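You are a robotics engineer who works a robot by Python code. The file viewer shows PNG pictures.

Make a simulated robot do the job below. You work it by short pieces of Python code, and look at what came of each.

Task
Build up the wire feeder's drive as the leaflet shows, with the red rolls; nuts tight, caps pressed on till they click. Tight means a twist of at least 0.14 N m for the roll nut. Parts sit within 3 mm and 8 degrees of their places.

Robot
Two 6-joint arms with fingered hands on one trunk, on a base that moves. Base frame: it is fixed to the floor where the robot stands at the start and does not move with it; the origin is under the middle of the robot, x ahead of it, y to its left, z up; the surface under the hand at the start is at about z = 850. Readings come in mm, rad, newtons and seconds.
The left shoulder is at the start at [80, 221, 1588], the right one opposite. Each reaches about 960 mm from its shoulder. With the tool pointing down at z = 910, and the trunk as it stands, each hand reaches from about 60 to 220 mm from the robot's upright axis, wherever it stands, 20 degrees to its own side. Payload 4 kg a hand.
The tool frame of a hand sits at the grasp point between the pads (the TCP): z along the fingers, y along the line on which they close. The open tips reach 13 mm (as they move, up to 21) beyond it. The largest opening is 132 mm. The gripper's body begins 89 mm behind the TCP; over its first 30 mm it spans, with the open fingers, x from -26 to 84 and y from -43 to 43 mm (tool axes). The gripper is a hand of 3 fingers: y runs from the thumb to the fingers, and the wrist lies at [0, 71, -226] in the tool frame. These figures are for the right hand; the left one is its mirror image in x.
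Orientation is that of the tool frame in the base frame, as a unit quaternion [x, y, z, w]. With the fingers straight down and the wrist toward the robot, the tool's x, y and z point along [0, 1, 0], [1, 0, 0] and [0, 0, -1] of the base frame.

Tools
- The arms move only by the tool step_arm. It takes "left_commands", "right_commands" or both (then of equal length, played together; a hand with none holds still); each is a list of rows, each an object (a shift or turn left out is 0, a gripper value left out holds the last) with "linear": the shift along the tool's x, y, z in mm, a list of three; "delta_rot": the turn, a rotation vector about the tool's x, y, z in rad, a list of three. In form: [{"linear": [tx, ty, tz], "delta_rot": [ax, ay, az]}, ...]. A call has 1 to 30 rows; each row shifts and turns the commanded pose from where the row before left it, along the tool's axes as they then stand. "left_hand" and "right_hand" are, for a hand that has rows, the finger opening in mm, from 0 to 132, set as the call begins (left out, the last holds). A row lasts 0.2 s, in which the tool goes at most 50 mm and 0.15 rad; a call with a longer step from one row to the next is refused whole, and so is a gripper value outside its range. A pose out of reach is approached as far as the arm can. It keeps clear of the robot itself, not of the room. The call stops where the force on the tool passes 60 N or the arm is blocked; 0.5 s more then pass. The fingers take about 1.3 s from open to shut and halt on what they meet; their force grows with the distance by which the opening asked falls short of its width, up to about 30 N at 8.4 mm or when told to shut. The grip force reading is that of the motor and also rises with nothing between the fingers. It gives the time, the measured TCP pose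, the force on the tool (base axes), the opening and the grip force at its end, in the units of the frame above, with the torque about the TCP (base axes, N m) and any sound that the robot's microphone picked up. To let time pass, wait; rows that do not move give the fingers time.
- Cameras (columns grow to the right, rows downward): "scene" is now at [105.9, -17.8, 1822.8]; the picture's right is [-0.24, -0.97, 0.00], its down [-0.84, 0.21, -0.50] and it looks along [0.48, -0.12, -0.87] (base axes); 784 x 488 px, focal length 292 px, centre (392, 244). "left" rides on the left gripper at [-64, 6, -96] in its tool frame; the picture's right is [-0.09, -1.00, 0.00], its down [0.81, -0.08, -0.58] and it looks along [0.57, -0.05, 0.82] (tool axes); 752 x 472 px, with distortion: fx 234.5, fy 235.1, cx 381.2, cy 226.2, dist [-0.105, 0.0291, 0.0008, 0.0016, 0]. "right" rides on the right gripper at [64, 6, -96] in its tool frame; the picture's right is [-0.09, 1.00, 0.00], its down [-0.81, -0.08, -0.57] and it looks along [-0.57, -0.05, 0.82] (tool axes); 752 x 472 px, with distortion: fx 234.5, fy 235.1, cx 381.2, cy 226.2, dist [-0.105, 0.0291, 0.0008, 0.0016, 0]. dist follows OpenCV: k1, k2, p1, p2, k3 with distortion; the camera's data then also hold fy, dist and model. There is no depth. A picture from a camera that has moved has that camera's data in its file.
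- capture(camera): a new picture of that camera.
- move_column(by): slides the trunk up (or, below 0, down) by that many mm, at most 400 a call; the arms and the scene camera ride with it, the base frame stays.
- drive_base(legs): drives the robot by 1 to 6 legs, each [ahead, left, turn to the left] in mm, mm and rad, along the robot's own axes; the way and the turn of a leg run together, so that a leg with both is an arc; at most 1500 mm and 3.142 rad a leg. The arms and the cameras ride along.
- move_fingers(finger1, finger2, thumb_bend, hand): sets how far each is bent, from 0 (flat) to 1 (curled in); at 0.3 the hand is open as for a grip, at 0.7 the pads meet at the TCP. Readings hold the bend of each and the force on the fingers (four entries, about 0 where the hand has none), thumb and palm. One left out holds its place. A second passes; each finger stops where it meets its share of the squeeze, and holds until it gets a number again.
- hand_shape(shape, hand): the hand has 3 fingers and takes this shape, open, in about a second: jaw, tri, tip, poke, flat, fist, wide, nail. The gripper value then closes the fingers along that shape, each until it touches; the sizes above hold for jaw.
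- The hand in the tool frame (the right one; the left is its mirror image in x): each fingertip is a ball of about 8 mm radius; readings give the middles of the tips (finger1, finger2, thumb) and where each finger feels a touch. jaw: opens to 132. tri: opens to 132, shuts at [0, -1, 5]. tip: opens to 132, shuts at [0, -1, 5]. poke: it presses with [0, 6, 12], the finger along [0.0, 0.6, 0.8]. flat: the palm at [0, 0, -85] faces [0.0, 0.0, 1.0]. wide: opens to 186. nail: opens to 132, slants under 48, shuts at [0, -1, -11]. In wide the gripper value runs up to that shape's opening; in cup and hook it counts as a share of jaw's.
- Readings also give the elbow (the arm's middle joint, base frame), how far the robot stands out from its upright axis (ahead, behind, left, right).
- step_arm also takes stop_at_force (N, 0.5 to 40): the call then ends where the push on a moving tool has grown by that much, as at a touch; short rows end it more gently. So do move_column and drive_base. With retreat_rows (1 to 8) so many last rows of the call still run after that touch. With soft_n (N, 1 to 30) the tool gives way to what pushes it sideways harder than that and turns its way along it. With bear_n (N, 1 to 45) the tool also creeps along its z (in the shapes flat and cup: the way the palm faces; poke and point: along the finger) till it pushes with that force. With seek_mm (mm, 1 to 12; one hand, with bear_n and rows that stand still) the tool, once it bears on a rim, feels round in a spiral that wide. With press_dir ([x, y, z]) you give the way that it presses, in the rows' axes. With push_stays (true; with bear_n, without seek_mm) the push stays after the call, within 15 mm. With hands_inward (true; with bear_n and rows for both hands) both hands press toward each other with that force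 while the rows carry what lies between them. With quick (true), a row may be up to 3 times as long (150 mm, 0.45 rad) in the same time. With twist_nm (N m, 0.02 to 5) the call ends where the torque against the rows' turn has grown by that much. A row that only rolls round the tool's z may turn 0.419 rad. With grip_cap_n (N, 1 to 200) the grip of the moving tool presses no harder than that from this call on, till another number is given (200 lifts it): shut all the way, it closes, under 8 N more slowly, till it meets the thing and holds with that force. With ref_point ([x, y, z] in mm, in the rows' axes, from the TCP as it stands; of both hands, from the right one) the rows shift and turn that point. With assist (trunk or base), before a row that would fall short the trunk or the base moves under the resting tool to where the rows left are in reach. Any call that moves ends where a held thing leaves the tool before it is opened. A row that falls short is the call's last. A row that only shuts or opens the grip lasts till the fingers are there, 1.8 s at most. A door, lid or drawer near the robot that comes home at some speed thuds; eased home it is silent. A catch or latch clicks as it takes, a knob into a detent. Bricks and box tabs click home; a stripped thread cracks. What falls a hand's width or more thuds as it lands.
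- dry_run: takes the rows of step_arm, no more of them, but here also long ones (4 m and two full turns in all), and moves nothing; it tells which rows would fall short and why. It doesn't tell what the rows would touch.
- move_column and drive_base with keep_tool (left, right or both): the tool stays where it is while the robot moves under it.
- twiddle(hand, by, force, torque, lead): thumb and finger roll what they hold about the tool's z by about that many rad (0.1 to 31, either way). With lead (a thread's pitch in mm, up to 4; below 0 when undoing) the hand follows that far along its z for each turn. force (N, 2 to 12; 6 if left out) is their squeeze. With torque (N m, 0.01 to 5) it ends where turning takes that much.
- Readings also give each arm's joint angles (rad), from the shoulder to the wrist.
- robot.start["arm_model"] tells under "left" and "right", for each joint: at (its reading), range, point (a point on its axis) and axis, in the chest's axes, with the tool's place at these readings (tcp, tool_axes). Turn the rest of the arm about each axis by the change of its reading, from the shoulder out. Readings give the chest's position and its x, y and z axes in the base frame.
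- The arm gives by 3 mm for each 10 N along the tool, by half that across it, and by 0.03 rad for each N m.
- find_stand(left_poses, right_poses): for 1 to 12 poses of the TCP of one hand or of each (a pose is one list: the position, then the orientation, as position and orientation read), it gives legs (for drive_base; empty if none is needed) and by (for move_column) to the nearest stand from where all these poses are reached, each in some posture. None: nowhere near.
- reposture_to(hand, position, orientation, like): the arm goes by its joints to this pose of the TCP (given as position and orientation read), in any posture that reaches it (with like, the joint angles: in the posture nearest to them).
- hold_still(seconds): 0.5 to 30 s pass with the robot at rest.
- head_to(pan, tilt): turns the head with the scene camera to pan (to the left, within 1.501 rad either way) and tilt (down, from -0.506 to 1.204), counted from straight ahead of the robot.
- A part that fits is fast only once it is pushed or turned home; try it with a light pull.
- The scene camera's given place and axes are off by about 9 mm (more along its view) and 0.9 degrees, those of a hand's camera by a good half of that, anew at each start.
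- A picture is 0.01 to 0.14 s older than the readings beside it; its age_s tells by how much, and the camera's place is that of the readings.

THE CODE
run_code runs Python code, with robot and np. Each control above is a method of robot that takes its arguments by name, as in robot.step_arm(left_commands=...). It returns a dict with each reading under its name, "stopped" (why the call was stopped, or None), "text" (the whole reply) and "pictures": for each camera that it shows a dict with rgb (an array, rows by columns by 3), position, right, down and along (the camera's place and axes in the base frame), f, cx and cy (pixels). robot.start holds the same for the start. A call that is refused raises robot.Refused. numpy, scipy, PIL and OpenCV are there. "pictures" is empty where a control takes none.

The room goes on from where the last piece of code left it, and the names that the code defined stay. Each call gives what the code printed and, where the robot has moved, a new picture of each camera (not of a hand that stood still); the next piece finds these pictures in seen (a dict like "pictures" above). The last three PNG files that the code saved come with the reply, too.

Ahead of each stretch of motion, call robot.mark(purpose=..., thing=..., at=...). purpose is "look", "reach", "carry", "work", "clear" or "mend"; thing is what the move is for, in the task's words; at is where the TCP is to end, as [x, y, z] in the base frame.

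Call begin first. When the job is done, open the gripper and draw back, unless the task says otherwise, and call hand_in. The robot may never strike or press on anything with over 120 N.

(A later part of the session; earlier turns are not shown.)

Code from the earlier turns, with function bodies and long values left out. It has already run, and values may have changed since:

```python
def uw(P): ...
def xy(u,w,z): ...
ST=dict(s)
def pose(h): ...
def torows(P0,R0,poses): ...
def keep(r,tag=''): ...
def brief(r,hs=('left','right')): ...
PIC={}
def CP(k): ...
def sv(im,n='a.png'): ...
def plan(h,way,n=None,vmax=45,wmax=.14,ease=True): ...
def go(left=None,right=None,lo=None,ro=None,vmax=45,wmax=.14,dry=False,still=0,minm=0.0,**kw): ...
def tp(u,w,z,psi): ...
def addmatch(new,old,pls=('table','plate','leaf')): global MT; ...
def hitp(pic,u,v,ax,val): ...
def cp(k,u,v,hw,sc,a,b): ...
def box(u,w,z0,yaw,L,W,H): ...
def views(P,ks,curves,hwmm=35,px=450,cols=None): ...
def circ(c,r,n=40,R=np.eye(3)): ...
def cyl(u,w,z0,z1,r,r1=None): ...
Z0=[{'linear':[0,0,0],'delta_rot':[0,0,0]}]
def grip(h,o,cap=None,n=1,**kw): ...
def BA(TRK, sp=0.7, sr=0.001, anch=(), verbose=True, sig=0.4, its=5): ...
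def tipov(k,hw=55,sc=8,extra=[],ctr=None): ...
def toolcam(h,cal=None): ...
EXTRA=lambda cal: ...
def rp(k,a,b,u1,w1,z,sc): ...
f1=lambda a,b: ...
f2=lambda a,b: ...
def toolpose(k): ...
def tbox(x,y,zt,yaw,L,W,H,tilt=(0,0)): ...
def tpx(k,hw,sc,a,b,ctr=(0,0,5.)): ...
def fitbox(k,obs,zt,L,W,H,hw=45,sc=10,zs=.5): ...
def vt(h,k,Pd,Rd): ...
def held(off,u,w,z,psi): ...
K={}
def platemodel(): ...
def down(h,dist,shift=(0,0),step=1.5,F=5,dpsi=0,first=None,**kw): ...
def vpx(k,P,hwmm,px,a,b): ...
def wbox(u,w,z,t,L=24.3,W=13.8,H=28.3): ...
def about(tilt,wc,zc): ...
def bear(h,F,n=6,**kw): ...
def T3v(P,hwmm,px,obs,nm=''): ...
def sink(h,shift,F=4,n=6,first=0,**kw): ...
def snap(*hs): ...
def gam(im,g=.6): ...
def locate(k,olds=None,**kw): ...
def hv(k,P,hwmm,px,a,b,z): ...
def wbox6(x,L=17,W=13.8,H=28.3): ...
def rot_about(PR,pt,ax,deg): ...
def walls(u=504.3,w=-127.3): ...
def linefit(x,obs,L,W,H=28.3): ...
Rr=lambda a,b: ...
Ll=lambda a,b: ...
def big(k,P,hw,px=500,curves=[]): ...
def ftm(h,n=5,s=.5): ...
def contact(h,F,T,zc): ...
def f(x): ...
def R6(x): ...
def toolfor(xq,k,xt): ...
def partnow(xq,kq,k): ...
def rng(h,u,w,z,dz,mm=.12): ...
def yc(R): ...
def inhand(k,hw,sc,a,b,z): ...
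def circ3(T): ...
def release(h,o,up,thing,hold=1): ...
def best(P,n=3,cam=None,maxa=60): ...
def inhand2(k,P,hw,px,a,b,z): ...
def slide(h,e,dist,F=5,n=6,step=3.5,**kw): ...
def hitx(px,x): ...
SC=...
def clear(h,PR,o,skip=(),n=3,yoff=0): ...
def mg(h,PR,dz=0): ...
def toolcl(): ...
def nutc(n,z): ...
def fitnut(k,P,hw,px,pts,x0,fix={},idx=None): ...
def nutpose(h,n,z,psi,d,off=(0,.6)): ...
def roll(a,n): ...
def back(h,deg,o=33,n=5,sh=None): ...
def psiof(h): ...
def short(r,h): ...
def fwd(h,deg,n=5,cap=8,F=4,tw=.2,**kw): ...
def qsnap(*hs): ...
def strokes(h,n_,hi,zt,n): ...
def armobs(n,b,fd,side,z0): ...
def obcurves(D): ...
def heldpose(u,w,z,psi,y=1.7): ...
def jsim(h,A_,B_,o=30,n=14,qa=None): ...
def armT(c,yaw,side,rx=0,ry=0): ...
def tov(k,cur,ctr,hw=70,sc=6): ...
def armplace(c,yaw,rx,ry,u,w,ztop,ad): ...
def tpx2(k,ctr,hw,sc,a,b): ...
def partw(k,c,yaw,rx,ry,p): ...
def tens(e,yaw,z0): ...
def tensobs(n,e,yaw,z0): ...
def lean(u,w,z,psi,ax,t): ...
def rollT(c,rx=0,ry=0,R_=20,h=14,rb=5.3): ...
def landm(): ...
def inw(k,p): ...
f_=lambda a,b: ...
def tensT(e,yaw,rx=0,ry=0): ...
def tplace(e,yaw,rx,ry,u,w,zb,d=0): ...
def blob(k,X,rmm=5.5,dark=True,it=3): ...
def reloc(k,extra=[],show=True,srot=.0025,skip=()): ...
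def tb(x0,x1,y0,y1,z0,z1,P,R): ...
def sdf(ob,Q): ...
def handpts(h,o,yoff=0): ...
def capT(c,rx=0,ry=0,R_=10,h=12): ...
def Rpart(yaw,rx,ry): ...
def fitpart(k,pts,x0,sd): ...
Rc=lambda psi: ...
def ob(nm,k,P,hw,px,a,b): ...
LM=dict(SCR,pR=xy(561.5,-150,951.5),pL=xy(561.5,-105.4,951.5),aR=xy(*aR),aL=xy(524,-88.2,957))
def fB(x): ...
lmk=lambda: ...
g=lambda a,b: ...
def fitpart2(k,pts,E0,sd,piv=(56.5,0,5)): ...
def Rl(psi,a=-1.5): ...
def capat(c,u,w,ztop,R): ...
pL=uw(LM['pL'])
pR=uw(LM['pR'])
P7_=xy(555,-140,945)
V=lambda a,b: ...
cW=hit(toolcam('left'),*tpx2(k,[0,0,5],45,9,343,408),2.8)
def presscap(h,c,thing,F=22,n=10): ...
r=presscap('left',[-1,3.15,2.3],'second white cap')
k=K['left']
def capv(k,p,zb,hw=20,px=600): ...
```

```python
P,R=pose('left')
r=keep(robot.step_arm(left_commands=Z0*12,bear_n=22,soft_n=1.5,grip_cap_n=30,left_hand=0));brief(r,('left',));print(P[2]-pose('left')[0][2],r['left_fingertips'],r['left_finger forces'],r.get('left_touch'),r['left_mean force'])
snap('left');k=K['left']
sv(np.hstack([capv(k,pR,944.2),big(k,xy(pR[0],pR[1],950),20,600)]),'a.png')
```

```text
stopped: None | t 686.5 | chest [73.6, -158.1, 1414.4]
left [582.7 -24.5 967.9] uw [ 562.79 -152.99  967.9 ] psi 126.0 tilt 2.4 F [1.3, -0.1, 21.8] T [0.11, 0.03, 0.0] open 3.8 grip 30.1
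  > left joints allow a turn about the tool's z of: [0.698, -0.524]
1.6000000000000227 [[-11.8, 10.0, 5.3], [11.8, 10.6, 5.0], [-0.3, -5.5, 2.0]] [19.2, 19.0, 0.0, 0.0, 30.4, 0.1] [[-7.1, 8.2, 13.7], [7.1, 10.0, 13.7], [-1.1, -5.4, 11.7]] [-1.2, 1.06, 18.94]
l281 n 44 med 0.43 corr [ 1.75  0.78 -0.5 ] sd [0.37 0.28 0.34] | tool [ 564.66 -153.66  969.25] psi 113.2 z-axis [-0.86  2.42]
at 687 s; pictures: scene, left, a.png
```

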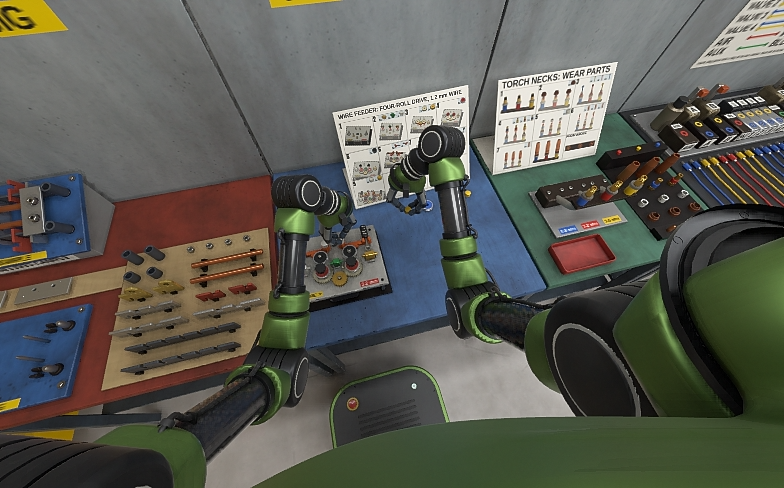

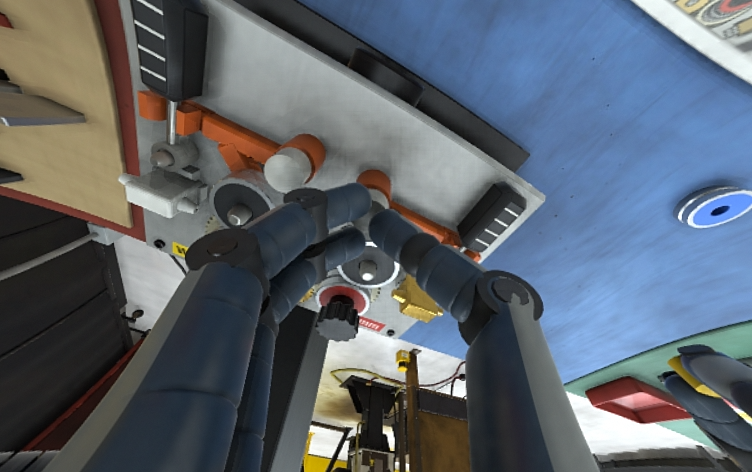

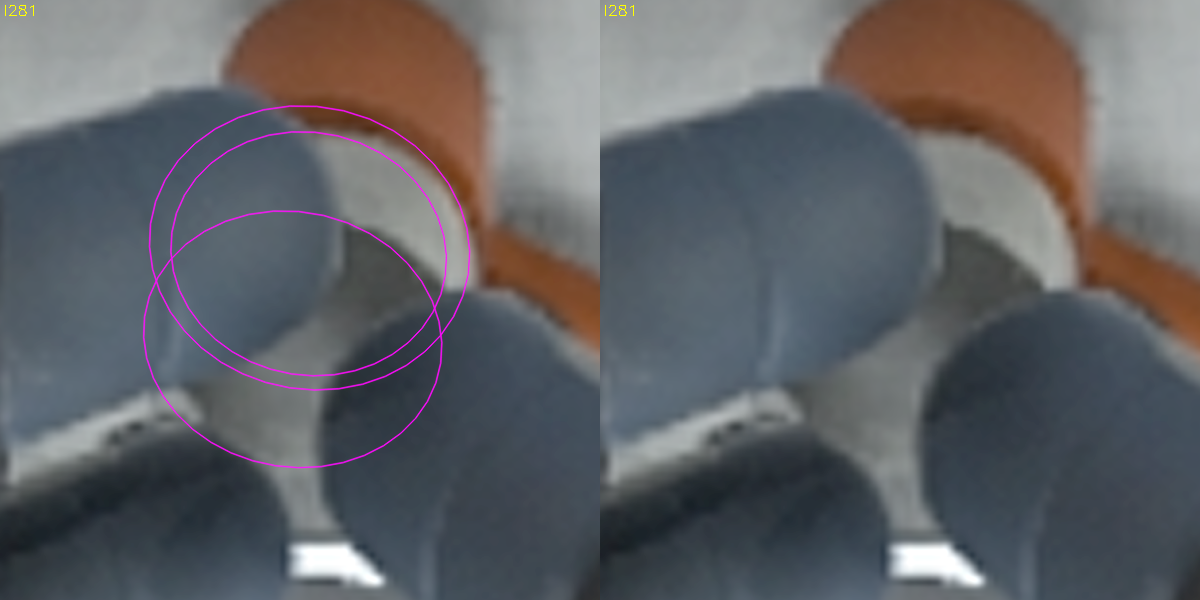

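```python
import inspect
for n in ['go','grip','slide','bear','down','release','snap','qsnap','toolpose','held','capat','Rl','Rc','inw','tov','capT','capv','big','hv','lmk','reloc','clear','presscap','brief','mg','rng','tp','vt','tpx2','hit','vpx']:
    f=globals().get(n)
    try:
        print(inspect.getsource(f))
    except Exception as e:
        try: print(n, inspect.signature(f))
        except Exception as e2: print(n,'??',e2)
print(K, list(SC.keys()) if isinstance(SC,dict) else type(SC))
```

```text
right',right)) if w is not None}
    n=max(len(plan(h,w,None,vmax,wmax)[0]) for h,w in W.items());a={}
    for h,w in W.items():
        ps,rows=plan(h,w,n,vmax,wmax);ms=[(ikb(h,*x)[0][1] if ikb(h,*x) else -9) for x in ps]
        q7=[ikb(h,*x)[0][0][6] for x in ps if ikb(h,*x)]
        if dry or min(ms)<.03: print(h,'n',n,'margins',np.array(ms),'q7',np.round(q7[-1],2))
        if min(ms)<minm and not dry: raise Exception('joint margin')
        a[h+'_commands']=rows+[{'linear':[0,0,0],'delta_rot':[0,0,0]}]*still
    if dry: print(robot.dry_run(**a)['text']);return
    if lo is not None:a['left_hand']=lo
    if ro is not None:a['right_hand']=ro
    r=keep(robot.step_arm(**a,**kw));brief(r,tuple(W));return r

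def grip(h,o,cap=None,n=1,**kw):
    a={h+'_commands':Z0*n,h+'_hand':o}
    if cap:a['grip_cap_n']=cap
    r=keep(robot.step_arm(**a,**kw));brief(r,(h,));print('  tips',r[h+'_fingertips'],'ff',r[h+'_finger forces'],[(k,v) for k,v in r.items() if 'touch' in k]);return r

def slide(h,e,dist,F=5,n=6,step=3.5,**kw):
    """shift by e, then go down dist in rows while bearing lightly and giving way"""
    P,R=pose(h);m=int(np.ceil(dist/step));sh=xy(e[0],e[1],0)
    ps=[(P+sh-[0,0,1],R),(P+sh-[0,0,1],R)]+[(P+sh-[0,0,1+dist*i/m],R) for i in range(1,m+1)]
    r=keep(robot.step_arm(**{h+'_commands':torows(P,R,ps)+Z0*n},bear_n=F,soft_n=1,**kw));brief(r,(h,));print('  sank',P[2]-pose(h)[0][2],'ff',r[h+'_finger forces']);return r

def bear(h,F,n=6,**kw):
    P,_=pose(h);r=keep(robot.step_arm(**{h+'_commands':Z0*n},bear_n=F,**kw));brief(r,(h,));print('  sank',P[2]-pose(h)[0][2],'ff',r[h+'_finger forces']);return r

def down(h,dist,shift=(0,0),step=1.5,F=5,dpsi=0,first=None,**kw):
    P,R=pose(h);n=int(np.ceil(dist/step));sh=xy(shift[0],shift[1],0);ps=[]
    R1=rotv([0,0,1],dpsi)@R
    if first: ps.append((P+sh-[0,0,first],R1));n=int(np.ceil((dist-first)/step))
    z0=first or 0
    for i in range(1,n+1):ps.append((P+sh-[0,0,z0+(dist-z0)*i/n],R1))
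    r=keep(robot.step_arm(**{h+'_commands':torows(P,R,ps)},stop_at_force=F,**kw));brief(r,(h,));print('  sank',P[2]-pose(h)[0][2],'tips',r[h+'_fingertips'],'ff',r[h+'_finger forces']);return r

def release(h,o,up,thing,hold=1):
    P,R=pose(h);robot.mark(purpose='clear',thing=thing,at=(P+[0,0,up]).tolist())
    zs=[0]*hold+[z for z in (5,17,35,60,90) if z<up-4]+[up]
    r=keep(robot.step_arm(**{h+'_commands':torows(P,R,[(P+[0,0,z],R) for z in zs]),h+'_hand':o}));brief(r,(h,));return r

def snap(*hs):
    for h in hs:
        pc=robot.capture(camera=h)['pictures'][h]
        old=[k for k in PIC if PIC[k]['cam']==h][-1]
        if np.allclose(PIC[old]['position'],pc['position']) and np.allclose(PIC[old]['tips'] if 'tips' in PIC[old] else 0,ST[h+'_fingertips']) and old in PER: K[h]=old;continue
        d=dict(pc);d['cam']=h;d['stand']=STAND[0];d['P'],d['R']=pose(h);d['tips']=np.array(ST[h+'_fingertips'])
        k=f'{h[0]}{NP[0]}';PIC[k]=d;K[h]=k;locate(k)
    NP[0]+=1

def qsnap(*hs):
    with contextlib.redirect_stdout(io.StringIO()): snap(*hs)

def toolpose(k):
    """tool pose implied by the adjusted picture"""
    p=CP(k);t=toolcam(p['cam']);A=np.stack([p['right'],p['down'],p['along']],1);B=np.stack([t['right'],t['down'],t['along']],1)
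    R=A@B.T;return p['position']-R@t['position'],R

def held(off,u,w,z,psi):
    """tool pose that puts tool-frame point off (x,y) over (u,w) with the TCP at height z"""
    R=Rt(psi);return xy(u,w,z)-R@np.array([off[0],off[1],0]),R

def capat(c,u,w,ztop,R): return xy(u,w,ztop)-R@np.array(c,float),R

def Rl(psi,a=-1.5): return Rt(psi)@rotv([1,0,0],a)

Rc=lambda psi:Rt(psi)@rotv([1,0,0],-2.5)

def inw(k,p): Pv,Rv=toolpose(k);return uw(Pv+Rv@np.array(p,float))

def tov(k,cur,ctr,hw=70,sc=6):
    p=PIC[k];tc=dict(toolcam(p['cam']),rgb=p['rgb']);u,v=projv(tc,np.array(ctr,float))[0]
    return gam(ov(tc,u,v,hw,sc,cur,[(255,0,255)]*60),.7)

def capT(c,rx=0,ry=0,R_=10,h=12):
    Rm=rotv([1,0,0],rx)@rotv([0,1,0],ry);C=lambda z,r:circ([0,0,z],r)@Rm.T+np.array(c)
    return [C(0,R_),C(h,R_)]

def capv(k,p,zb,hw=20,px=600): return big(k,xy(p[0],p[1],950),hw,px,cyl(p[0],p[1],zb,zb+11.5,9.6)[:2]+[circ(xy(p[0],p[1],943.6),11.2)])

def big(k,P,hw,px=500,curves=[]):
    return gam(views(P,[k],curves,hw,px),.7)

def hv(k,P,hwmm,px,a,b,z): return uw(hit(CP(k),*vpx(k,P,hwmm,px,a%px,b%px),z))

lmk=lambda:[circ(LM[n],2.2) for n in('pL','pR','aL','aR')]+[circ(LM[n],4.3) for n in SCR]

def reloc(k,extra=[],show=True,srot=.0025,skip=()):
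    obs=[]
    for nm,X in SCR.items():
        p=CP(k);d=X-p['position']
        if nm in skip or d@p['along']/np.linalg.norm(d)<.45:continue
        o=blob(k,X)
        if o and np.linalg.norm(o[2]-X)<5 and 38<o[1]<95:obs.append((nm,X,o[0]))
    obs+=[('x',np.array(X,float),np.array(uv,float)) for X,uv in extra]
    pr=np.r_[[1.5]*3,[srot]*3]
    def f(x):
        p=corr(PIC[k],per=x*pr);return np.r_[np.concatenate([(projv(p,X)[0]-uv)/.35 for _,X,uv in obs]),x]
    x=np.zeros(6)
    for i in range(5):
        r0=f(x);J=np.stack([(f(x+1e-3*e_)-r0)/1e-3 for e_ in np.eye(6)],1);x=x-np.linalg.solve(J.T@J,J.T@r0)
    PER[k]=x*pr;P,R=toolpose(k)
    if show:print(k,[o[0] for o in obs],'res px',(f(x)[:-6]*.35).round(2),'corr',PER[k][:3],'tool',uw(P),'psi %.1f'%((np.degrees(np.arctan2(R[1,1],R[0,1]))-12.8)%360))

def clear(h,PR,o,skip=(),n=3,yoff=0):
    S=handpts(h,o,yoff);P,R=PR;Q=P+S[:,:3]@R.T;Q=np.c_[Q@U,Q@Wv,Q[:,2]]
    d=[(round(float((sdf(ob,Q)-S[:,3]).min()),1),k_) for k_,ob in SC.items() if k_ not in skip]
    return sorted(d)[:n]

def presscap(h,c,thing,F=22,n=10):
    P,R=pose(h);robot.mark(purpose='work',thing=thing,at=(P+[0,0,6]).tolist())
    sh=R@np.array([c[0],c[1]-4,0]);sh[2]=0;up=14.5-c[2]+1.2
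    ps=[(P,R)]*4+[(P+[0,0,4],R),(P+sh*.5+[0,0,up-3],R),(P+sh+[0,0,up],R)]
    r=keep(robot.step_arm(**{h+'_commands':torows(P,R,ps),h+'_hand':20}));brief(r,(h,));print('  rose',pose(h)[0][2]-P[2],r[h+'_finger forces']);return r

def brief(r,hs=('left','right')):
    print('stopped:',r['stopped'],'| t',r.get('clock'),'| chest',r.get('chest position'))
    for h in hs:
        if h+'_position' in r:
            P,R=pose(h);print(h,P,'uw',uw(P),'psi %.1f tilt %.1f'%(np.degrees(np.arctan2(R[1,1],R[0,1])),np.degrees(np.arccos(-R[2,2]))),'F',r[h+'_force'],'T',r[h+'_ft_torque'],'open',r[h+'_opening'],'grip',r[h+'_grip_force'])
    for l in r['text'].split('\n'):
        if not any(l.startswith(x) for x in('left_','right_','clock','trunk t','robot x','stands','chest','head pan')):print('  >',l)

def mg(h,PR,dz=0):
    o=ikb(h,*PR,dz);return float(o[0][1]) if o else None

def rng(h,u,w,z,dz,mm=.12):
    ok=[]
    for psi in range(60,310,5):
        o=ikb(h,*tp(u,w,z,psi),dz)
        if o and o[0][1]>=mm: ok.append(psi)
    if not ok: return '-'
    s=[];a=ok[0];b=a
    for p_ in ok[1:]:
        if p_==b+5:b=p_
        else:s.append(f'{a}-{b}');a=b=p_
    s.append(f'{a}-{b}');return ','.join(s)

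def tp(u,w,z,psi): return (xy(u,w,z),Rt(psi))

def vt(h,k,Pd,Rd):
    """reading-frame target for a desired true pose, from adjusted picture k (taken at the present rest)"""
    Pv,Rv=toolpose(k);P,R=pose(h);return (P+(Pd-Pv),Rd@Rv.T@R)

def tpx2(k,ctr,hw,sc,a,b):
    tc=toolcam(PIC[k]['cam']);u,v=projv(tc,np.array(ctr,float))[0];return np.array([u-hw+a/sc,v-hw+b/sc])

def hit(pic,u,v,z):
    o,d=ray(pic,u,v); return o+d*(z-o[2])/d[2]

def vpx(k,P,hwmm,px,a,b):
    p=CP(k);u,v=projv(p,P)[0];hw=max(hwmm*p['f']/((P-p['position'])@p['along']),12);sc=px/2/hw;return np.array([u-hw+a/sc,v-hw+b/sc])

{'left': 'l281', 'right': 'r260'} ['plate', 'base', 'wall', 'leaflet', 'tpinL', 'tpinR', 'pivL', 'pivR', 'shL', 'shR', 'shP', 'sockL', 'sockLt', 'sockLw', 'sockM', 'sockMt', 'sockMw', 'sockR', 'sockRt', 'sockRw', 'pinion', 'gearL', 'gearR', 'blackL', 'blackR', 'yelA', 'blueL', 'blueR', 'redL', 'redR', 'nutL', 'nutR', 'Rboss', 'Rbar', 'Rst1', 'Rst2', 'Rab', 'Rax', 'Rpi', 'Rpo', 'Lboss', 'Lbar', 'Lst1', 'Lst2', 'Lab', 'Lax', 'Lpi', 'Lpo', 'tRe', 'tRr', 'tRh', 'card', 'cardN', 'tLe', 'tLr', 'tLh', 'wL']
at 687 s; pictures: none, as the robot has not moved
```

```python
P,R=pose('left');print(uw(P))
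robot.mark(purpose='clear',thing='white cap',at=(P+[0,0,24]).tolist())
r=keep(robot.step_arm(left_commands=torows(P,R,[(P+[0,0,z],R) for z in (7,13,21,30)])));brief(r,('left',))
snap('left');k=K['left']
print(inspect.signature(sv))
a=capv(k,pR,944.2);b=capv(k,pL,944.2)
sv(np.hstack([np.array(a),np.array(b)]),'c1')
```

```text
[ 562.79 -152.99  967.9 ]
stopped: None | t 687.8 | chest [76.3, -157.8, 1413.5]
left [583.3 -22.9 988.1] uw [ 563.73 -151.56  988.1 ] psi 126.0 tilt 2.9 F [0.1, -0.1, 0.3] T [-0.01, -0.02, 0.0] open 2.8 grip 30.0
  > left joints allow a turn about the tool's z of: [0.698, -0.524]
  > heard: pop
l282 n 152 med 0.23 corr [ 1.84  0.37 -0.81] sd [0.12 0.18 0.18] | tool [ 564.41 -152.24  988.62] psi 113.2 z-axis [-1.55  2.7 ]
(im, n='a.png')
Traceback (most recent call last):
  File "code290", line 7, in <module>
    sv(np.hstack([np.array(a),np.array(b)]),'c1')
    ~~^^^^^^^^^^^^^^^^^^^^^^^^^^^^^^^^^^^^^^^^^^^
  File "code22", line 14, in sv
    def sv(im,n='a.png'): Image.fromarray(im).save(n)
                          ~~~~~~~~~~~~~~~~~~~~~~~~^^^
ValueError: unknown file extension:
at 688 s; pictures: scene, left
```

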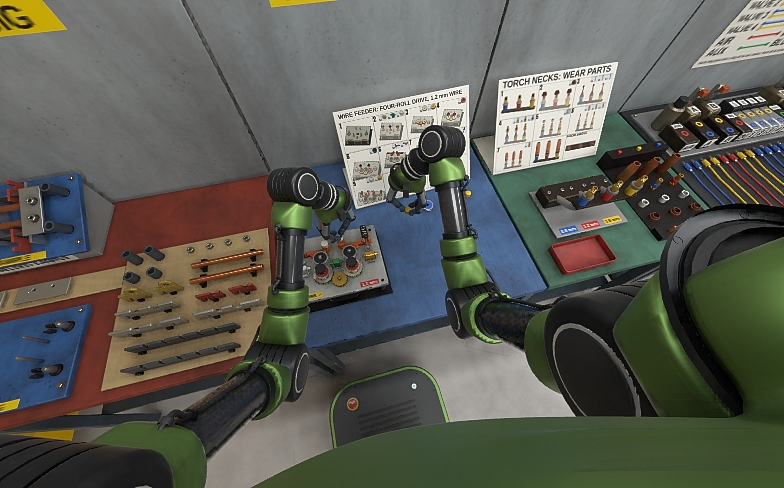

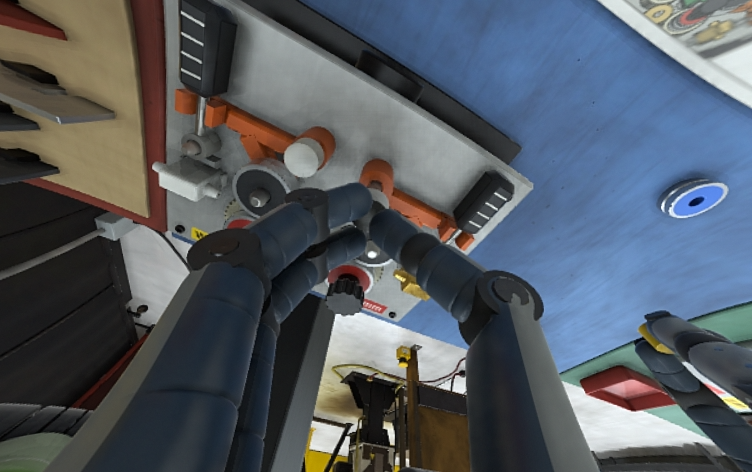

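```python
k=K['left'];print(ST['left_fingertips'],ST['left_finger forces'],ST['left_opening'],[(a,b) for a,b in ST.items() if 'touch' in a])
def crop(im,x0,y0,x1,y1,sc): 
    import cv2
    return gam(cv2.resize(im[y0:y1,x0:x1],None,fx=sc,fy=sc,interpolation=cv2.INTER_CUBIC),.6)
sv(crop(PIC[k]['rgb'],300,130,440,280,6),'c1.png')
sv(crop(PIC['l281']['rgb'],300,130,440,280,6),'c2.png')
sv(crop(seen['scene']['rgb'],290,190,400,310,8),'c3.png')
print(PIC['l281']['tips'])
```

```text
[[-11.9, 9.7, 6.8], [11.8, 10.6, 5.0], [0.6, -7.2, 1.9]] [17.4, 18.4, 0.0, 0.1, 26.4, 0.1] 2.8 [('right_touch', [[6.6, 8.5, 5.5], [-8.7, 9.4, 3.7], [-0.1, -5.2, 3.8]]), ('left_touch', [[-6.7, 7.9, 13.5], [7.3, 8.3, 13.9], [-0.7, -6.8, 12.8]]), ('the right tool went since the first touch', [-0.6, 0.3, -6.0])]
[[-11.8  10.    5.3]
 [ 11.8  10.6   5. ]
 [ -0.3  -5.5   2. ]]
at 688 s; pictures: c1.png, c2.png, c3.png
```

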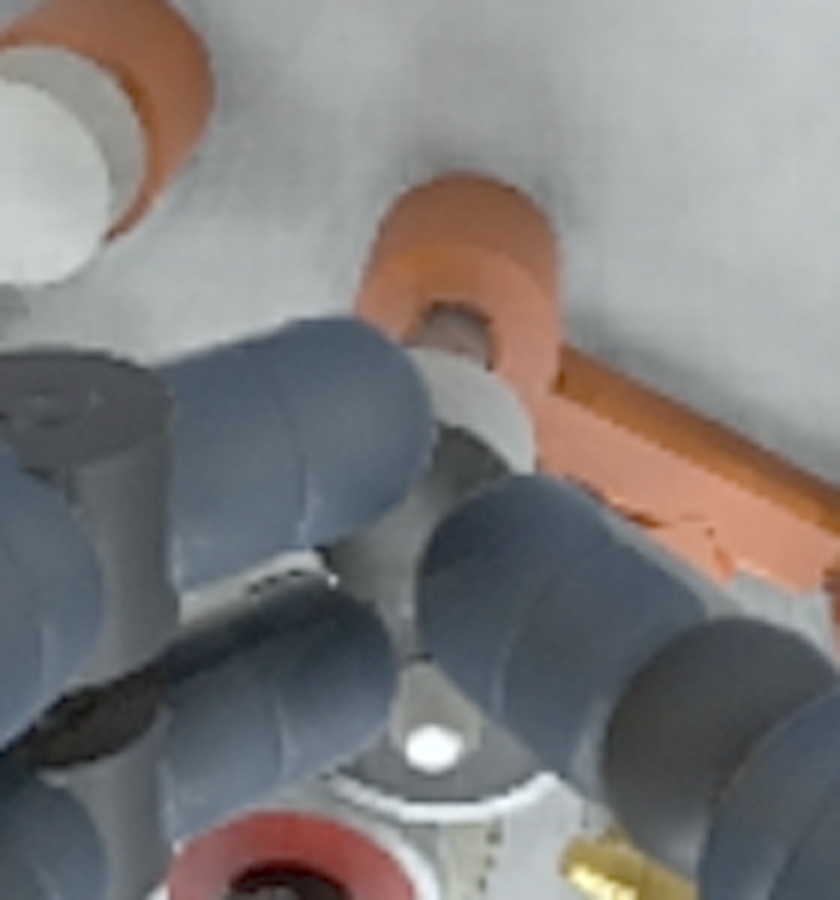

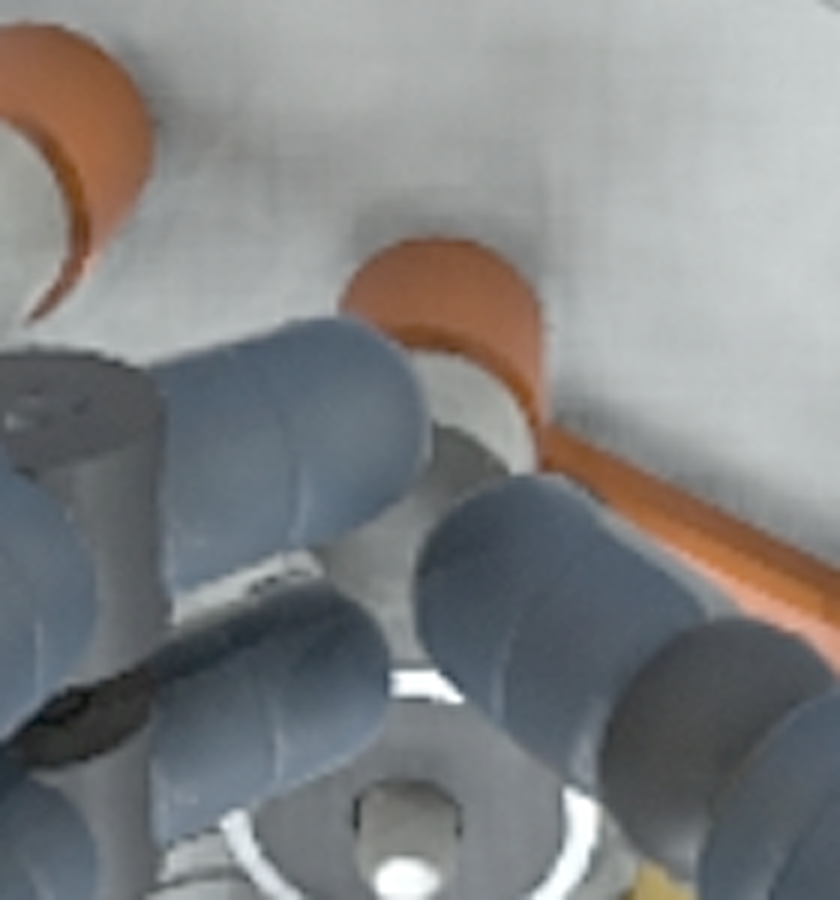

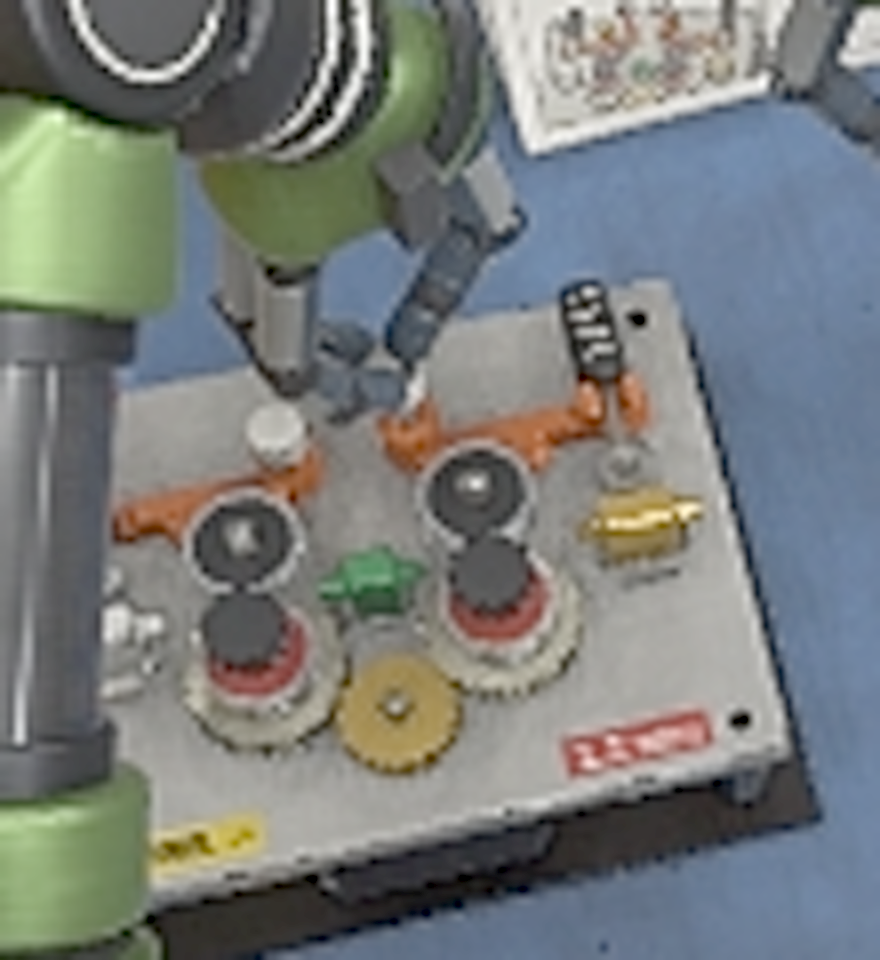

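```python
k=K['left']
for kk in ('l281',k):
    Pv,Rv=toolpose(kk);print(kk,uw(Pv),'read',uw(PIC[kk]['P']),'cap top in tool if seated',Rv.T@(xy(pR[0],pR[1],955.7)-Pv), 'z axis',Rv.T@[0,0,-1])
Pv,Rv=toolpose('l281');c=Rv.T@(xy(pR[0],pR[1],955.7)-Pv)
a=tov(k,capT(c,0,0,9.6,11.5),[0,0,15],45,9);b=tov('l281',capT(c,0,0,9.6,11.5),[0,0,15],45,9)
sv(np.hstack([a,b]),'c1.png')
sv(np.hstack([big(k,xy(*pR,950),45,800,lmk()),big('l281',xy(*pR,950),45,800,lmk())]),'c2.png')
print(LM)
```

```text
l281 [ 564.66 -153.66  969.25] read [ 562.79 -152.99  967.9 ] cap top in tool if seated [ 1.21  4.08 13.74] z axis [ 0.   -0.04  1.  ]
l282 [ 564.41 -152.24  988.62] read [ 563.73 -151.56  988.1 ] cap top in tool if seated [ 1.28  1.51 33.06] z axis [-0.01 -0.05  1.  ]
Traceback (most recent call last):
  File "code292", line 7, in <module>
    sv(np.hstack([big(k,xy(*pR,950),45,800,lmk()),big('l281',xy(*pR,950),45,800,lmk())]),'c2.png')
                        ~~^^^^^^^^^
TypeError: xy() takes 3 positional arguments but 4 were given
at 688 s; pictures: c1.png
```

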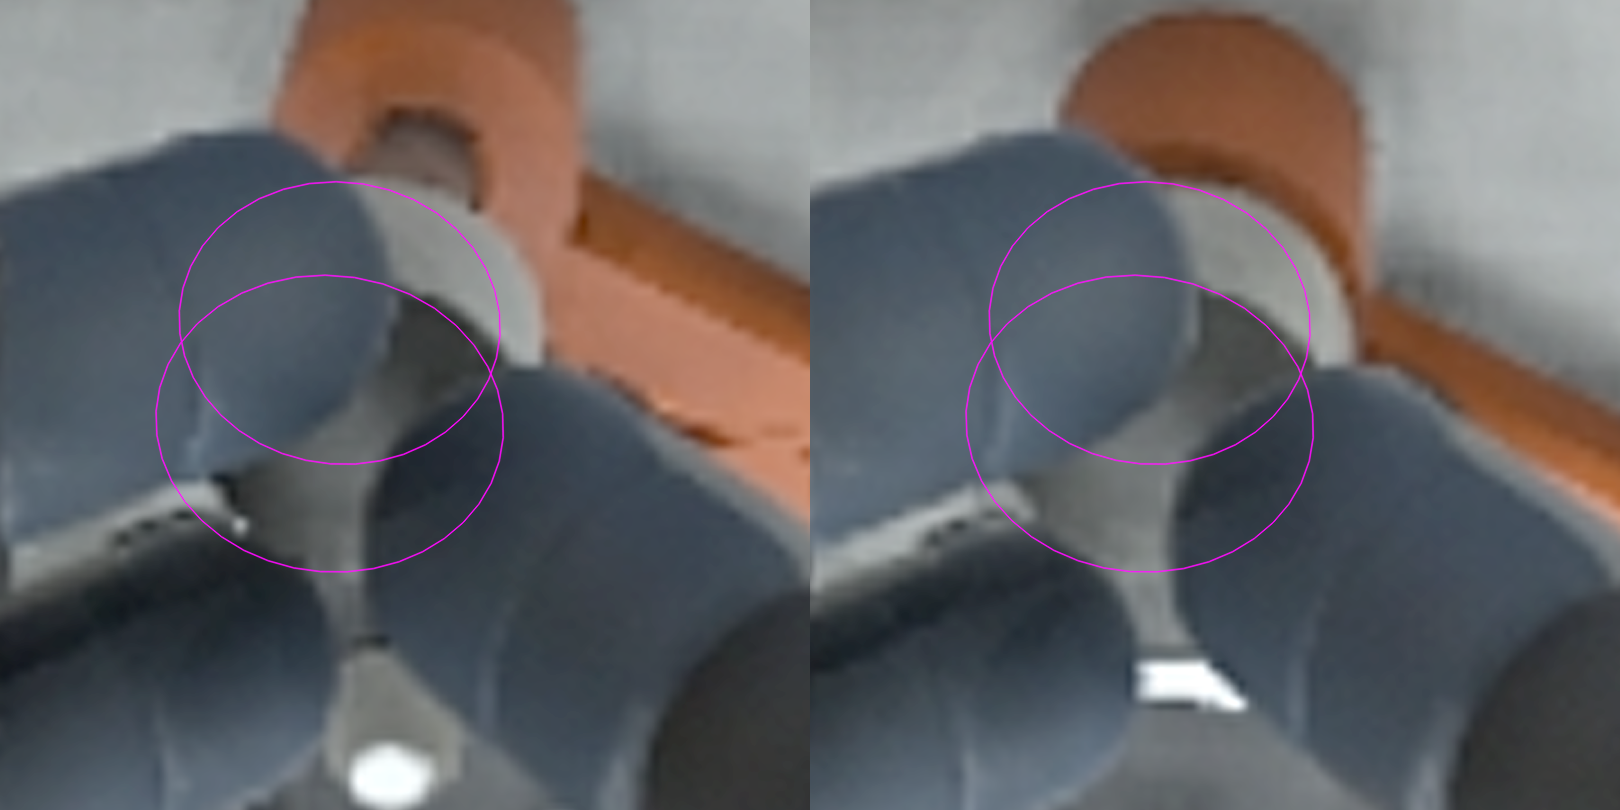

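```python
k=K['left']
ims=[tov(k,capT(c_,rx,ry,9.6,11.5),[0,0,15],32,9) for c_,rx,ry in (((0,1.2,13.7),0,0),((0,1.5,13.7),3,0),((0,2,13.7),5,0))]
sv(np.hstack(ims),'c1.png')
Pp=xy(pR[0],pR[1],950)
sv(np.hstack([big(k,Pp,70,900,lmk()+[circ(xy(p[0],p[1],943.6),11.2) for p in (pL,pR)]),big('l281',Pp,70,900,lmk()+[circ(xy(p[0],p[1],943.6),11.2) for p in (pL,pR)])]),'c2.png')
print(LM)
```

```text
{'bl': array([584.35, 114.25, 922.81]), 'br': array([632.32, -99.87, 923.04]), 'fl': array([425.2 ,  79.34, 922.31]), 'fr': array([ 473.49, -135.42,  922.76]), 'pR': array([580.97, -21.63, 951.52]), 'pL': array([571.2 ,  21.49, 951.46]), 'aR': array([548.48, -47.56, 957.01]), 'aL': array([531.11,  29.96, 957.33])}
at 688 s; pictures: c1.png, c2.png
```

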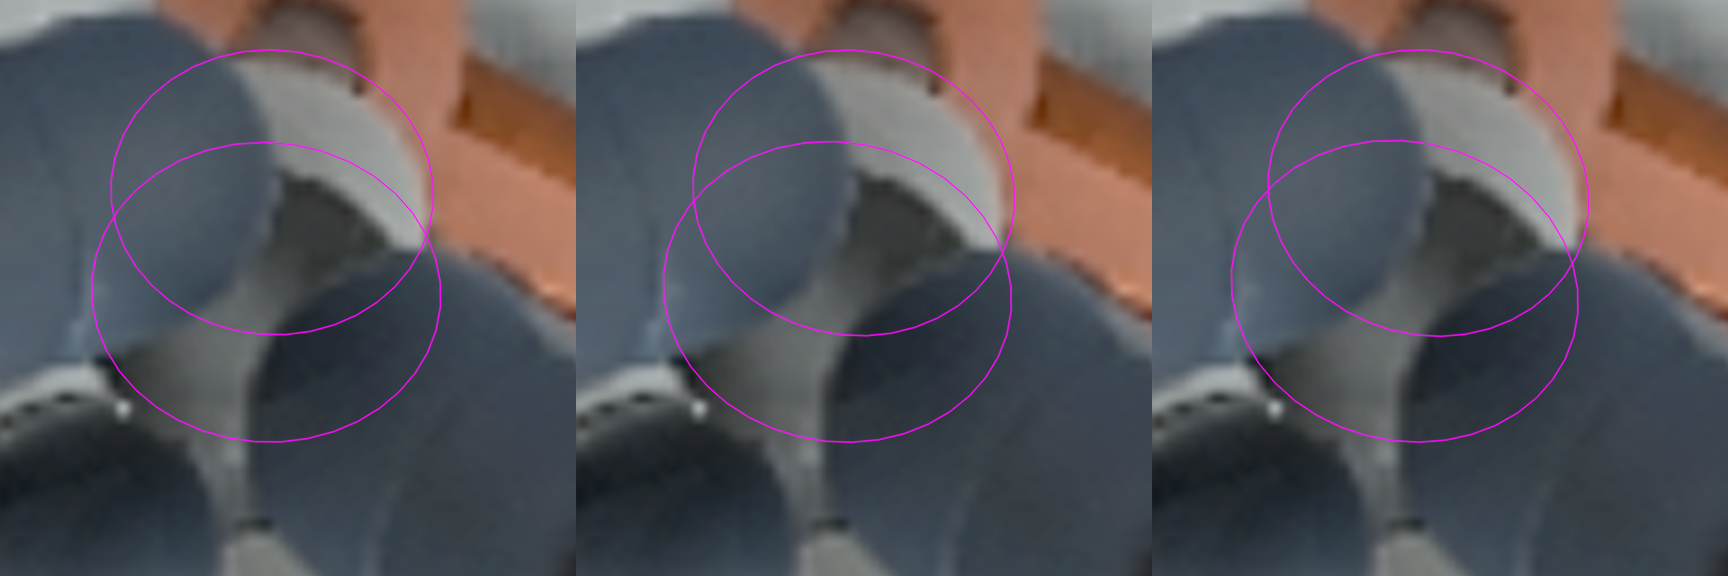

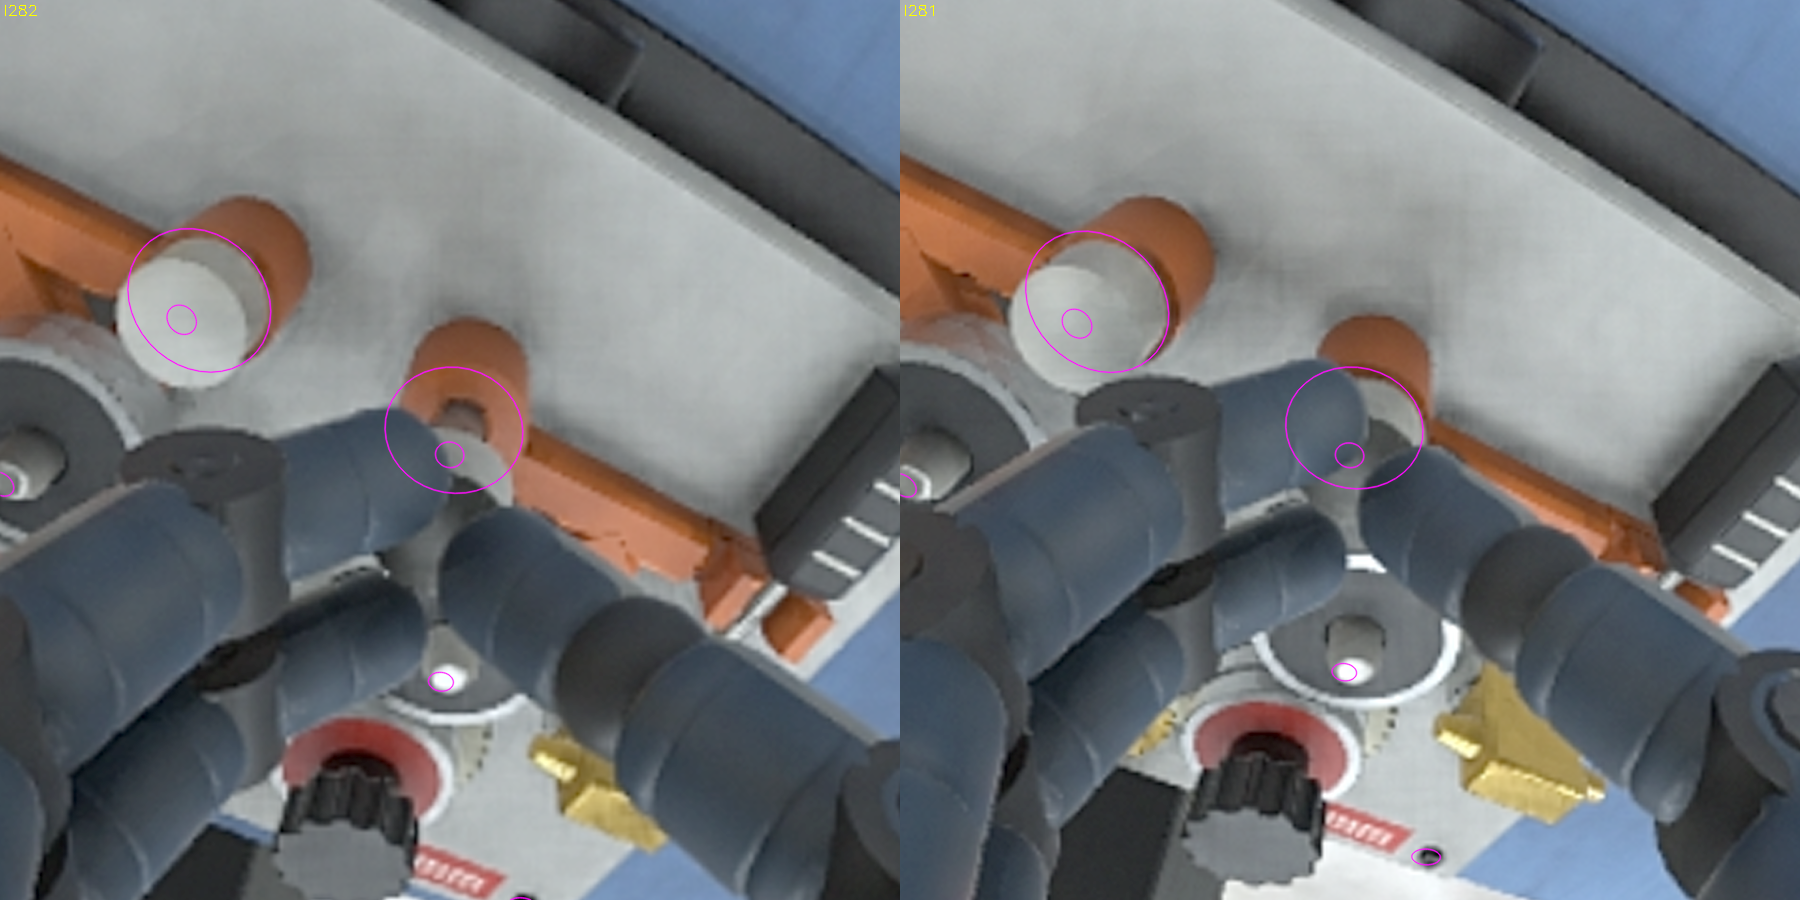

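```python
k=K['left'];Pp=xy(pR[0],pR[1],950)
reloc(k,extra=[(LM['aR'],vpx(k,Pp,70,900,447,679)),(xy(pR[0],pR[1],943.6),vpx(k,Pp,70,900,462,422))])
reloc('l281',extra=[(LM['aR'],vpx('l281',Pp,70,900,453,670))])
cur=lmk()+[circ(xy(p[0],p[1],943.6),r_) for p in (pL,pR) for r_ in (4.3,10.5)]
sv(np.hstack([big(k,Pp,70,900,cur),big('l281',Pp,70,900,cur)]),'c2.png')
for c_ in ((-.5,1.7,25.2),(0,1.2,25.2)):
    print(inw(k,c_),inw('l281',c_),pR)
```

```text
l282 ['fl', 'fr', 'x', 'x'] res px [-0.43 -0.51  0.39  0.02  0.31 -0.76 -0.26  1.03] corr [-0.2   0.6  -0.14] tool [ 562.78 -151.55  989.08] psi 113.1
l281 ['fl', 'fr', 'x'] res px [-0.04 -0.15  0.12 -0.11 -0.08  0.13] corr [ 0.4   1.81 -0.15] tool [ 563.71 -152.36  969.52] psi 113.2
[ 562.   -148.63  964.  ] [ 563.16 -149.54  944.42] [ 561.74 -149.81  951.52]
[ 561.74 -149.29  963.97] [ 562.9  -150.2   944.39] [ 561.74 -149.81  951.52]
at 688 s; pictures: c2.png
```

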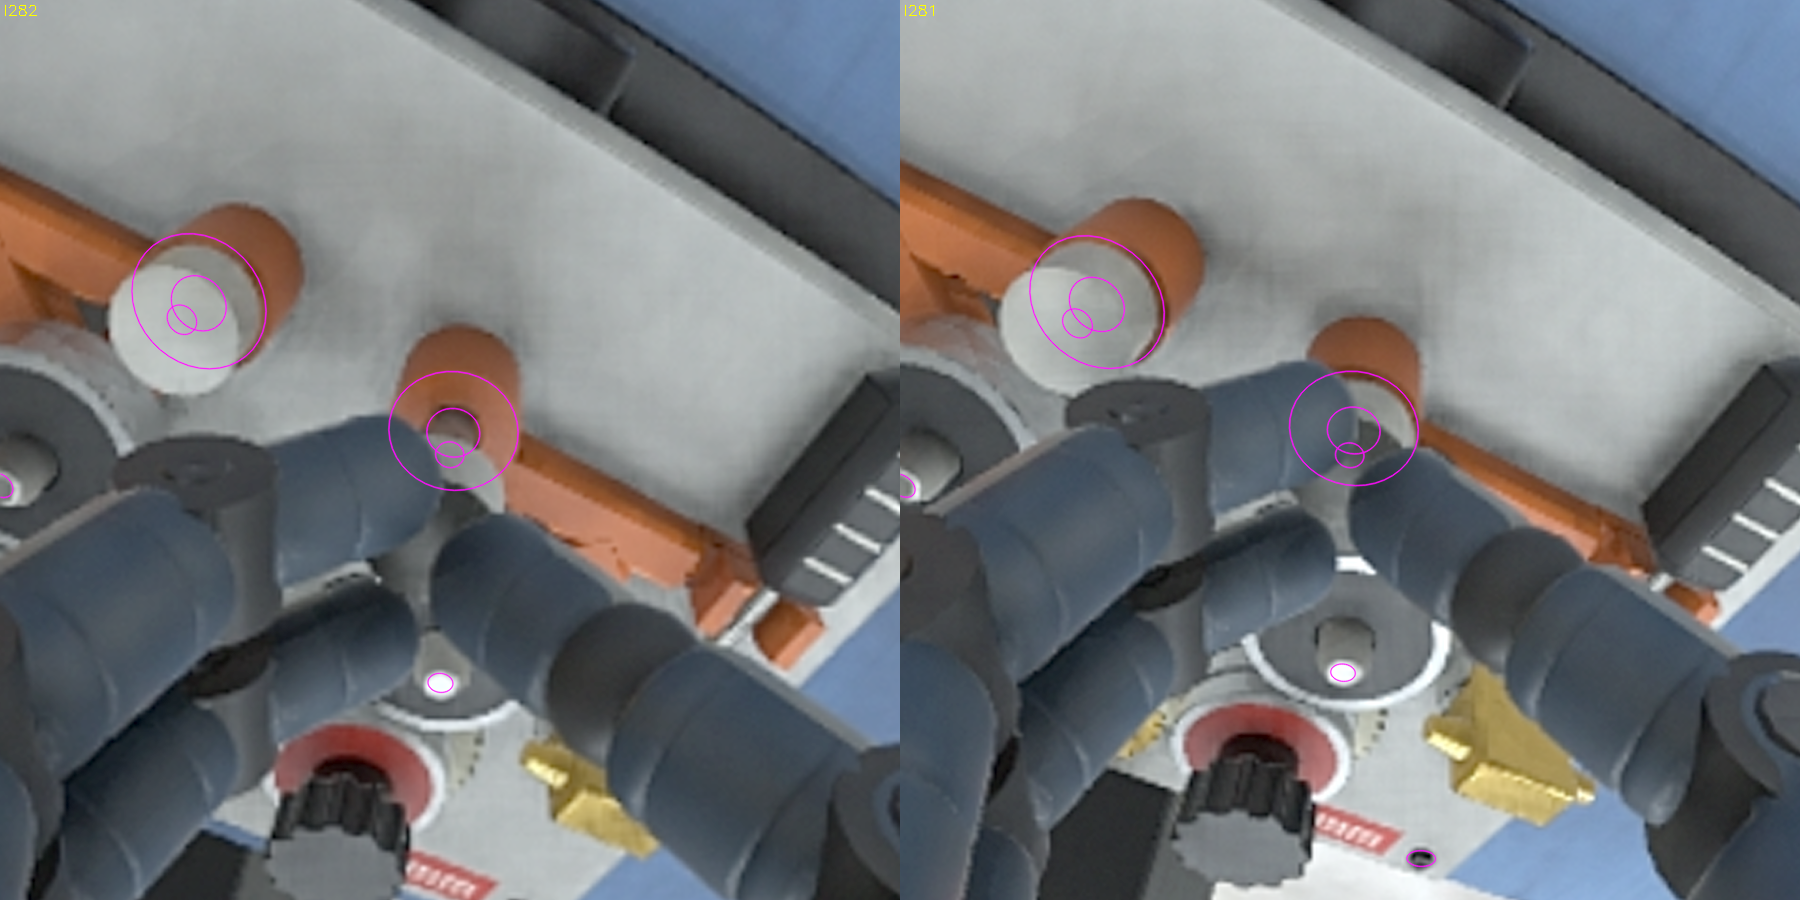

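```python
P,R=pose('left');robot.mark(purpose='mend',thing='white cap',at=(P+xy(.2,-.9,-19.5)).tolist())
sh=xy(.2,-.9,0)
ps=[(P+sh-[0,0,z],R) for z in (3,6,8,10,11.5,13,14.5)]
r=keep(robot.step_arm(left_commands=torows(P,R,ps)+Z0*5,bear_n=4,soft_n=1));brief(r,('left',));print('sank',P[2]-pose('left')[0][2],r['left_finger forces'],r['left_touch'])
qsnap('left');k=K['left'];sv(big(k,Pp,50,900,cur),'c2.png')
```

```text
stopped: None | t 690.4 | chest [76.2, -157.8, 1414.4]
left [583.4 -23.8 968. ] uw [ 563.63 -152.46  968.  ] psi 126.0 tilt 2.8 F [1.1, 0.4, 3.1] T [0.0, -0.02, -0.01] open 3.1 grip 29.7
  > left joints allow a turn about the tool's z of: [0.698, -0.524]
sank 20.100000000000023 [18.2, 18.4, 0.0, 0.1, 27.1, 0.0] [[-7.0, 7.9, 14.1], [6.6, 9.4, 14.5], [-0.7, -6.9, 12.7]]
at 690 s; pictures: scene, left, c2.png
```

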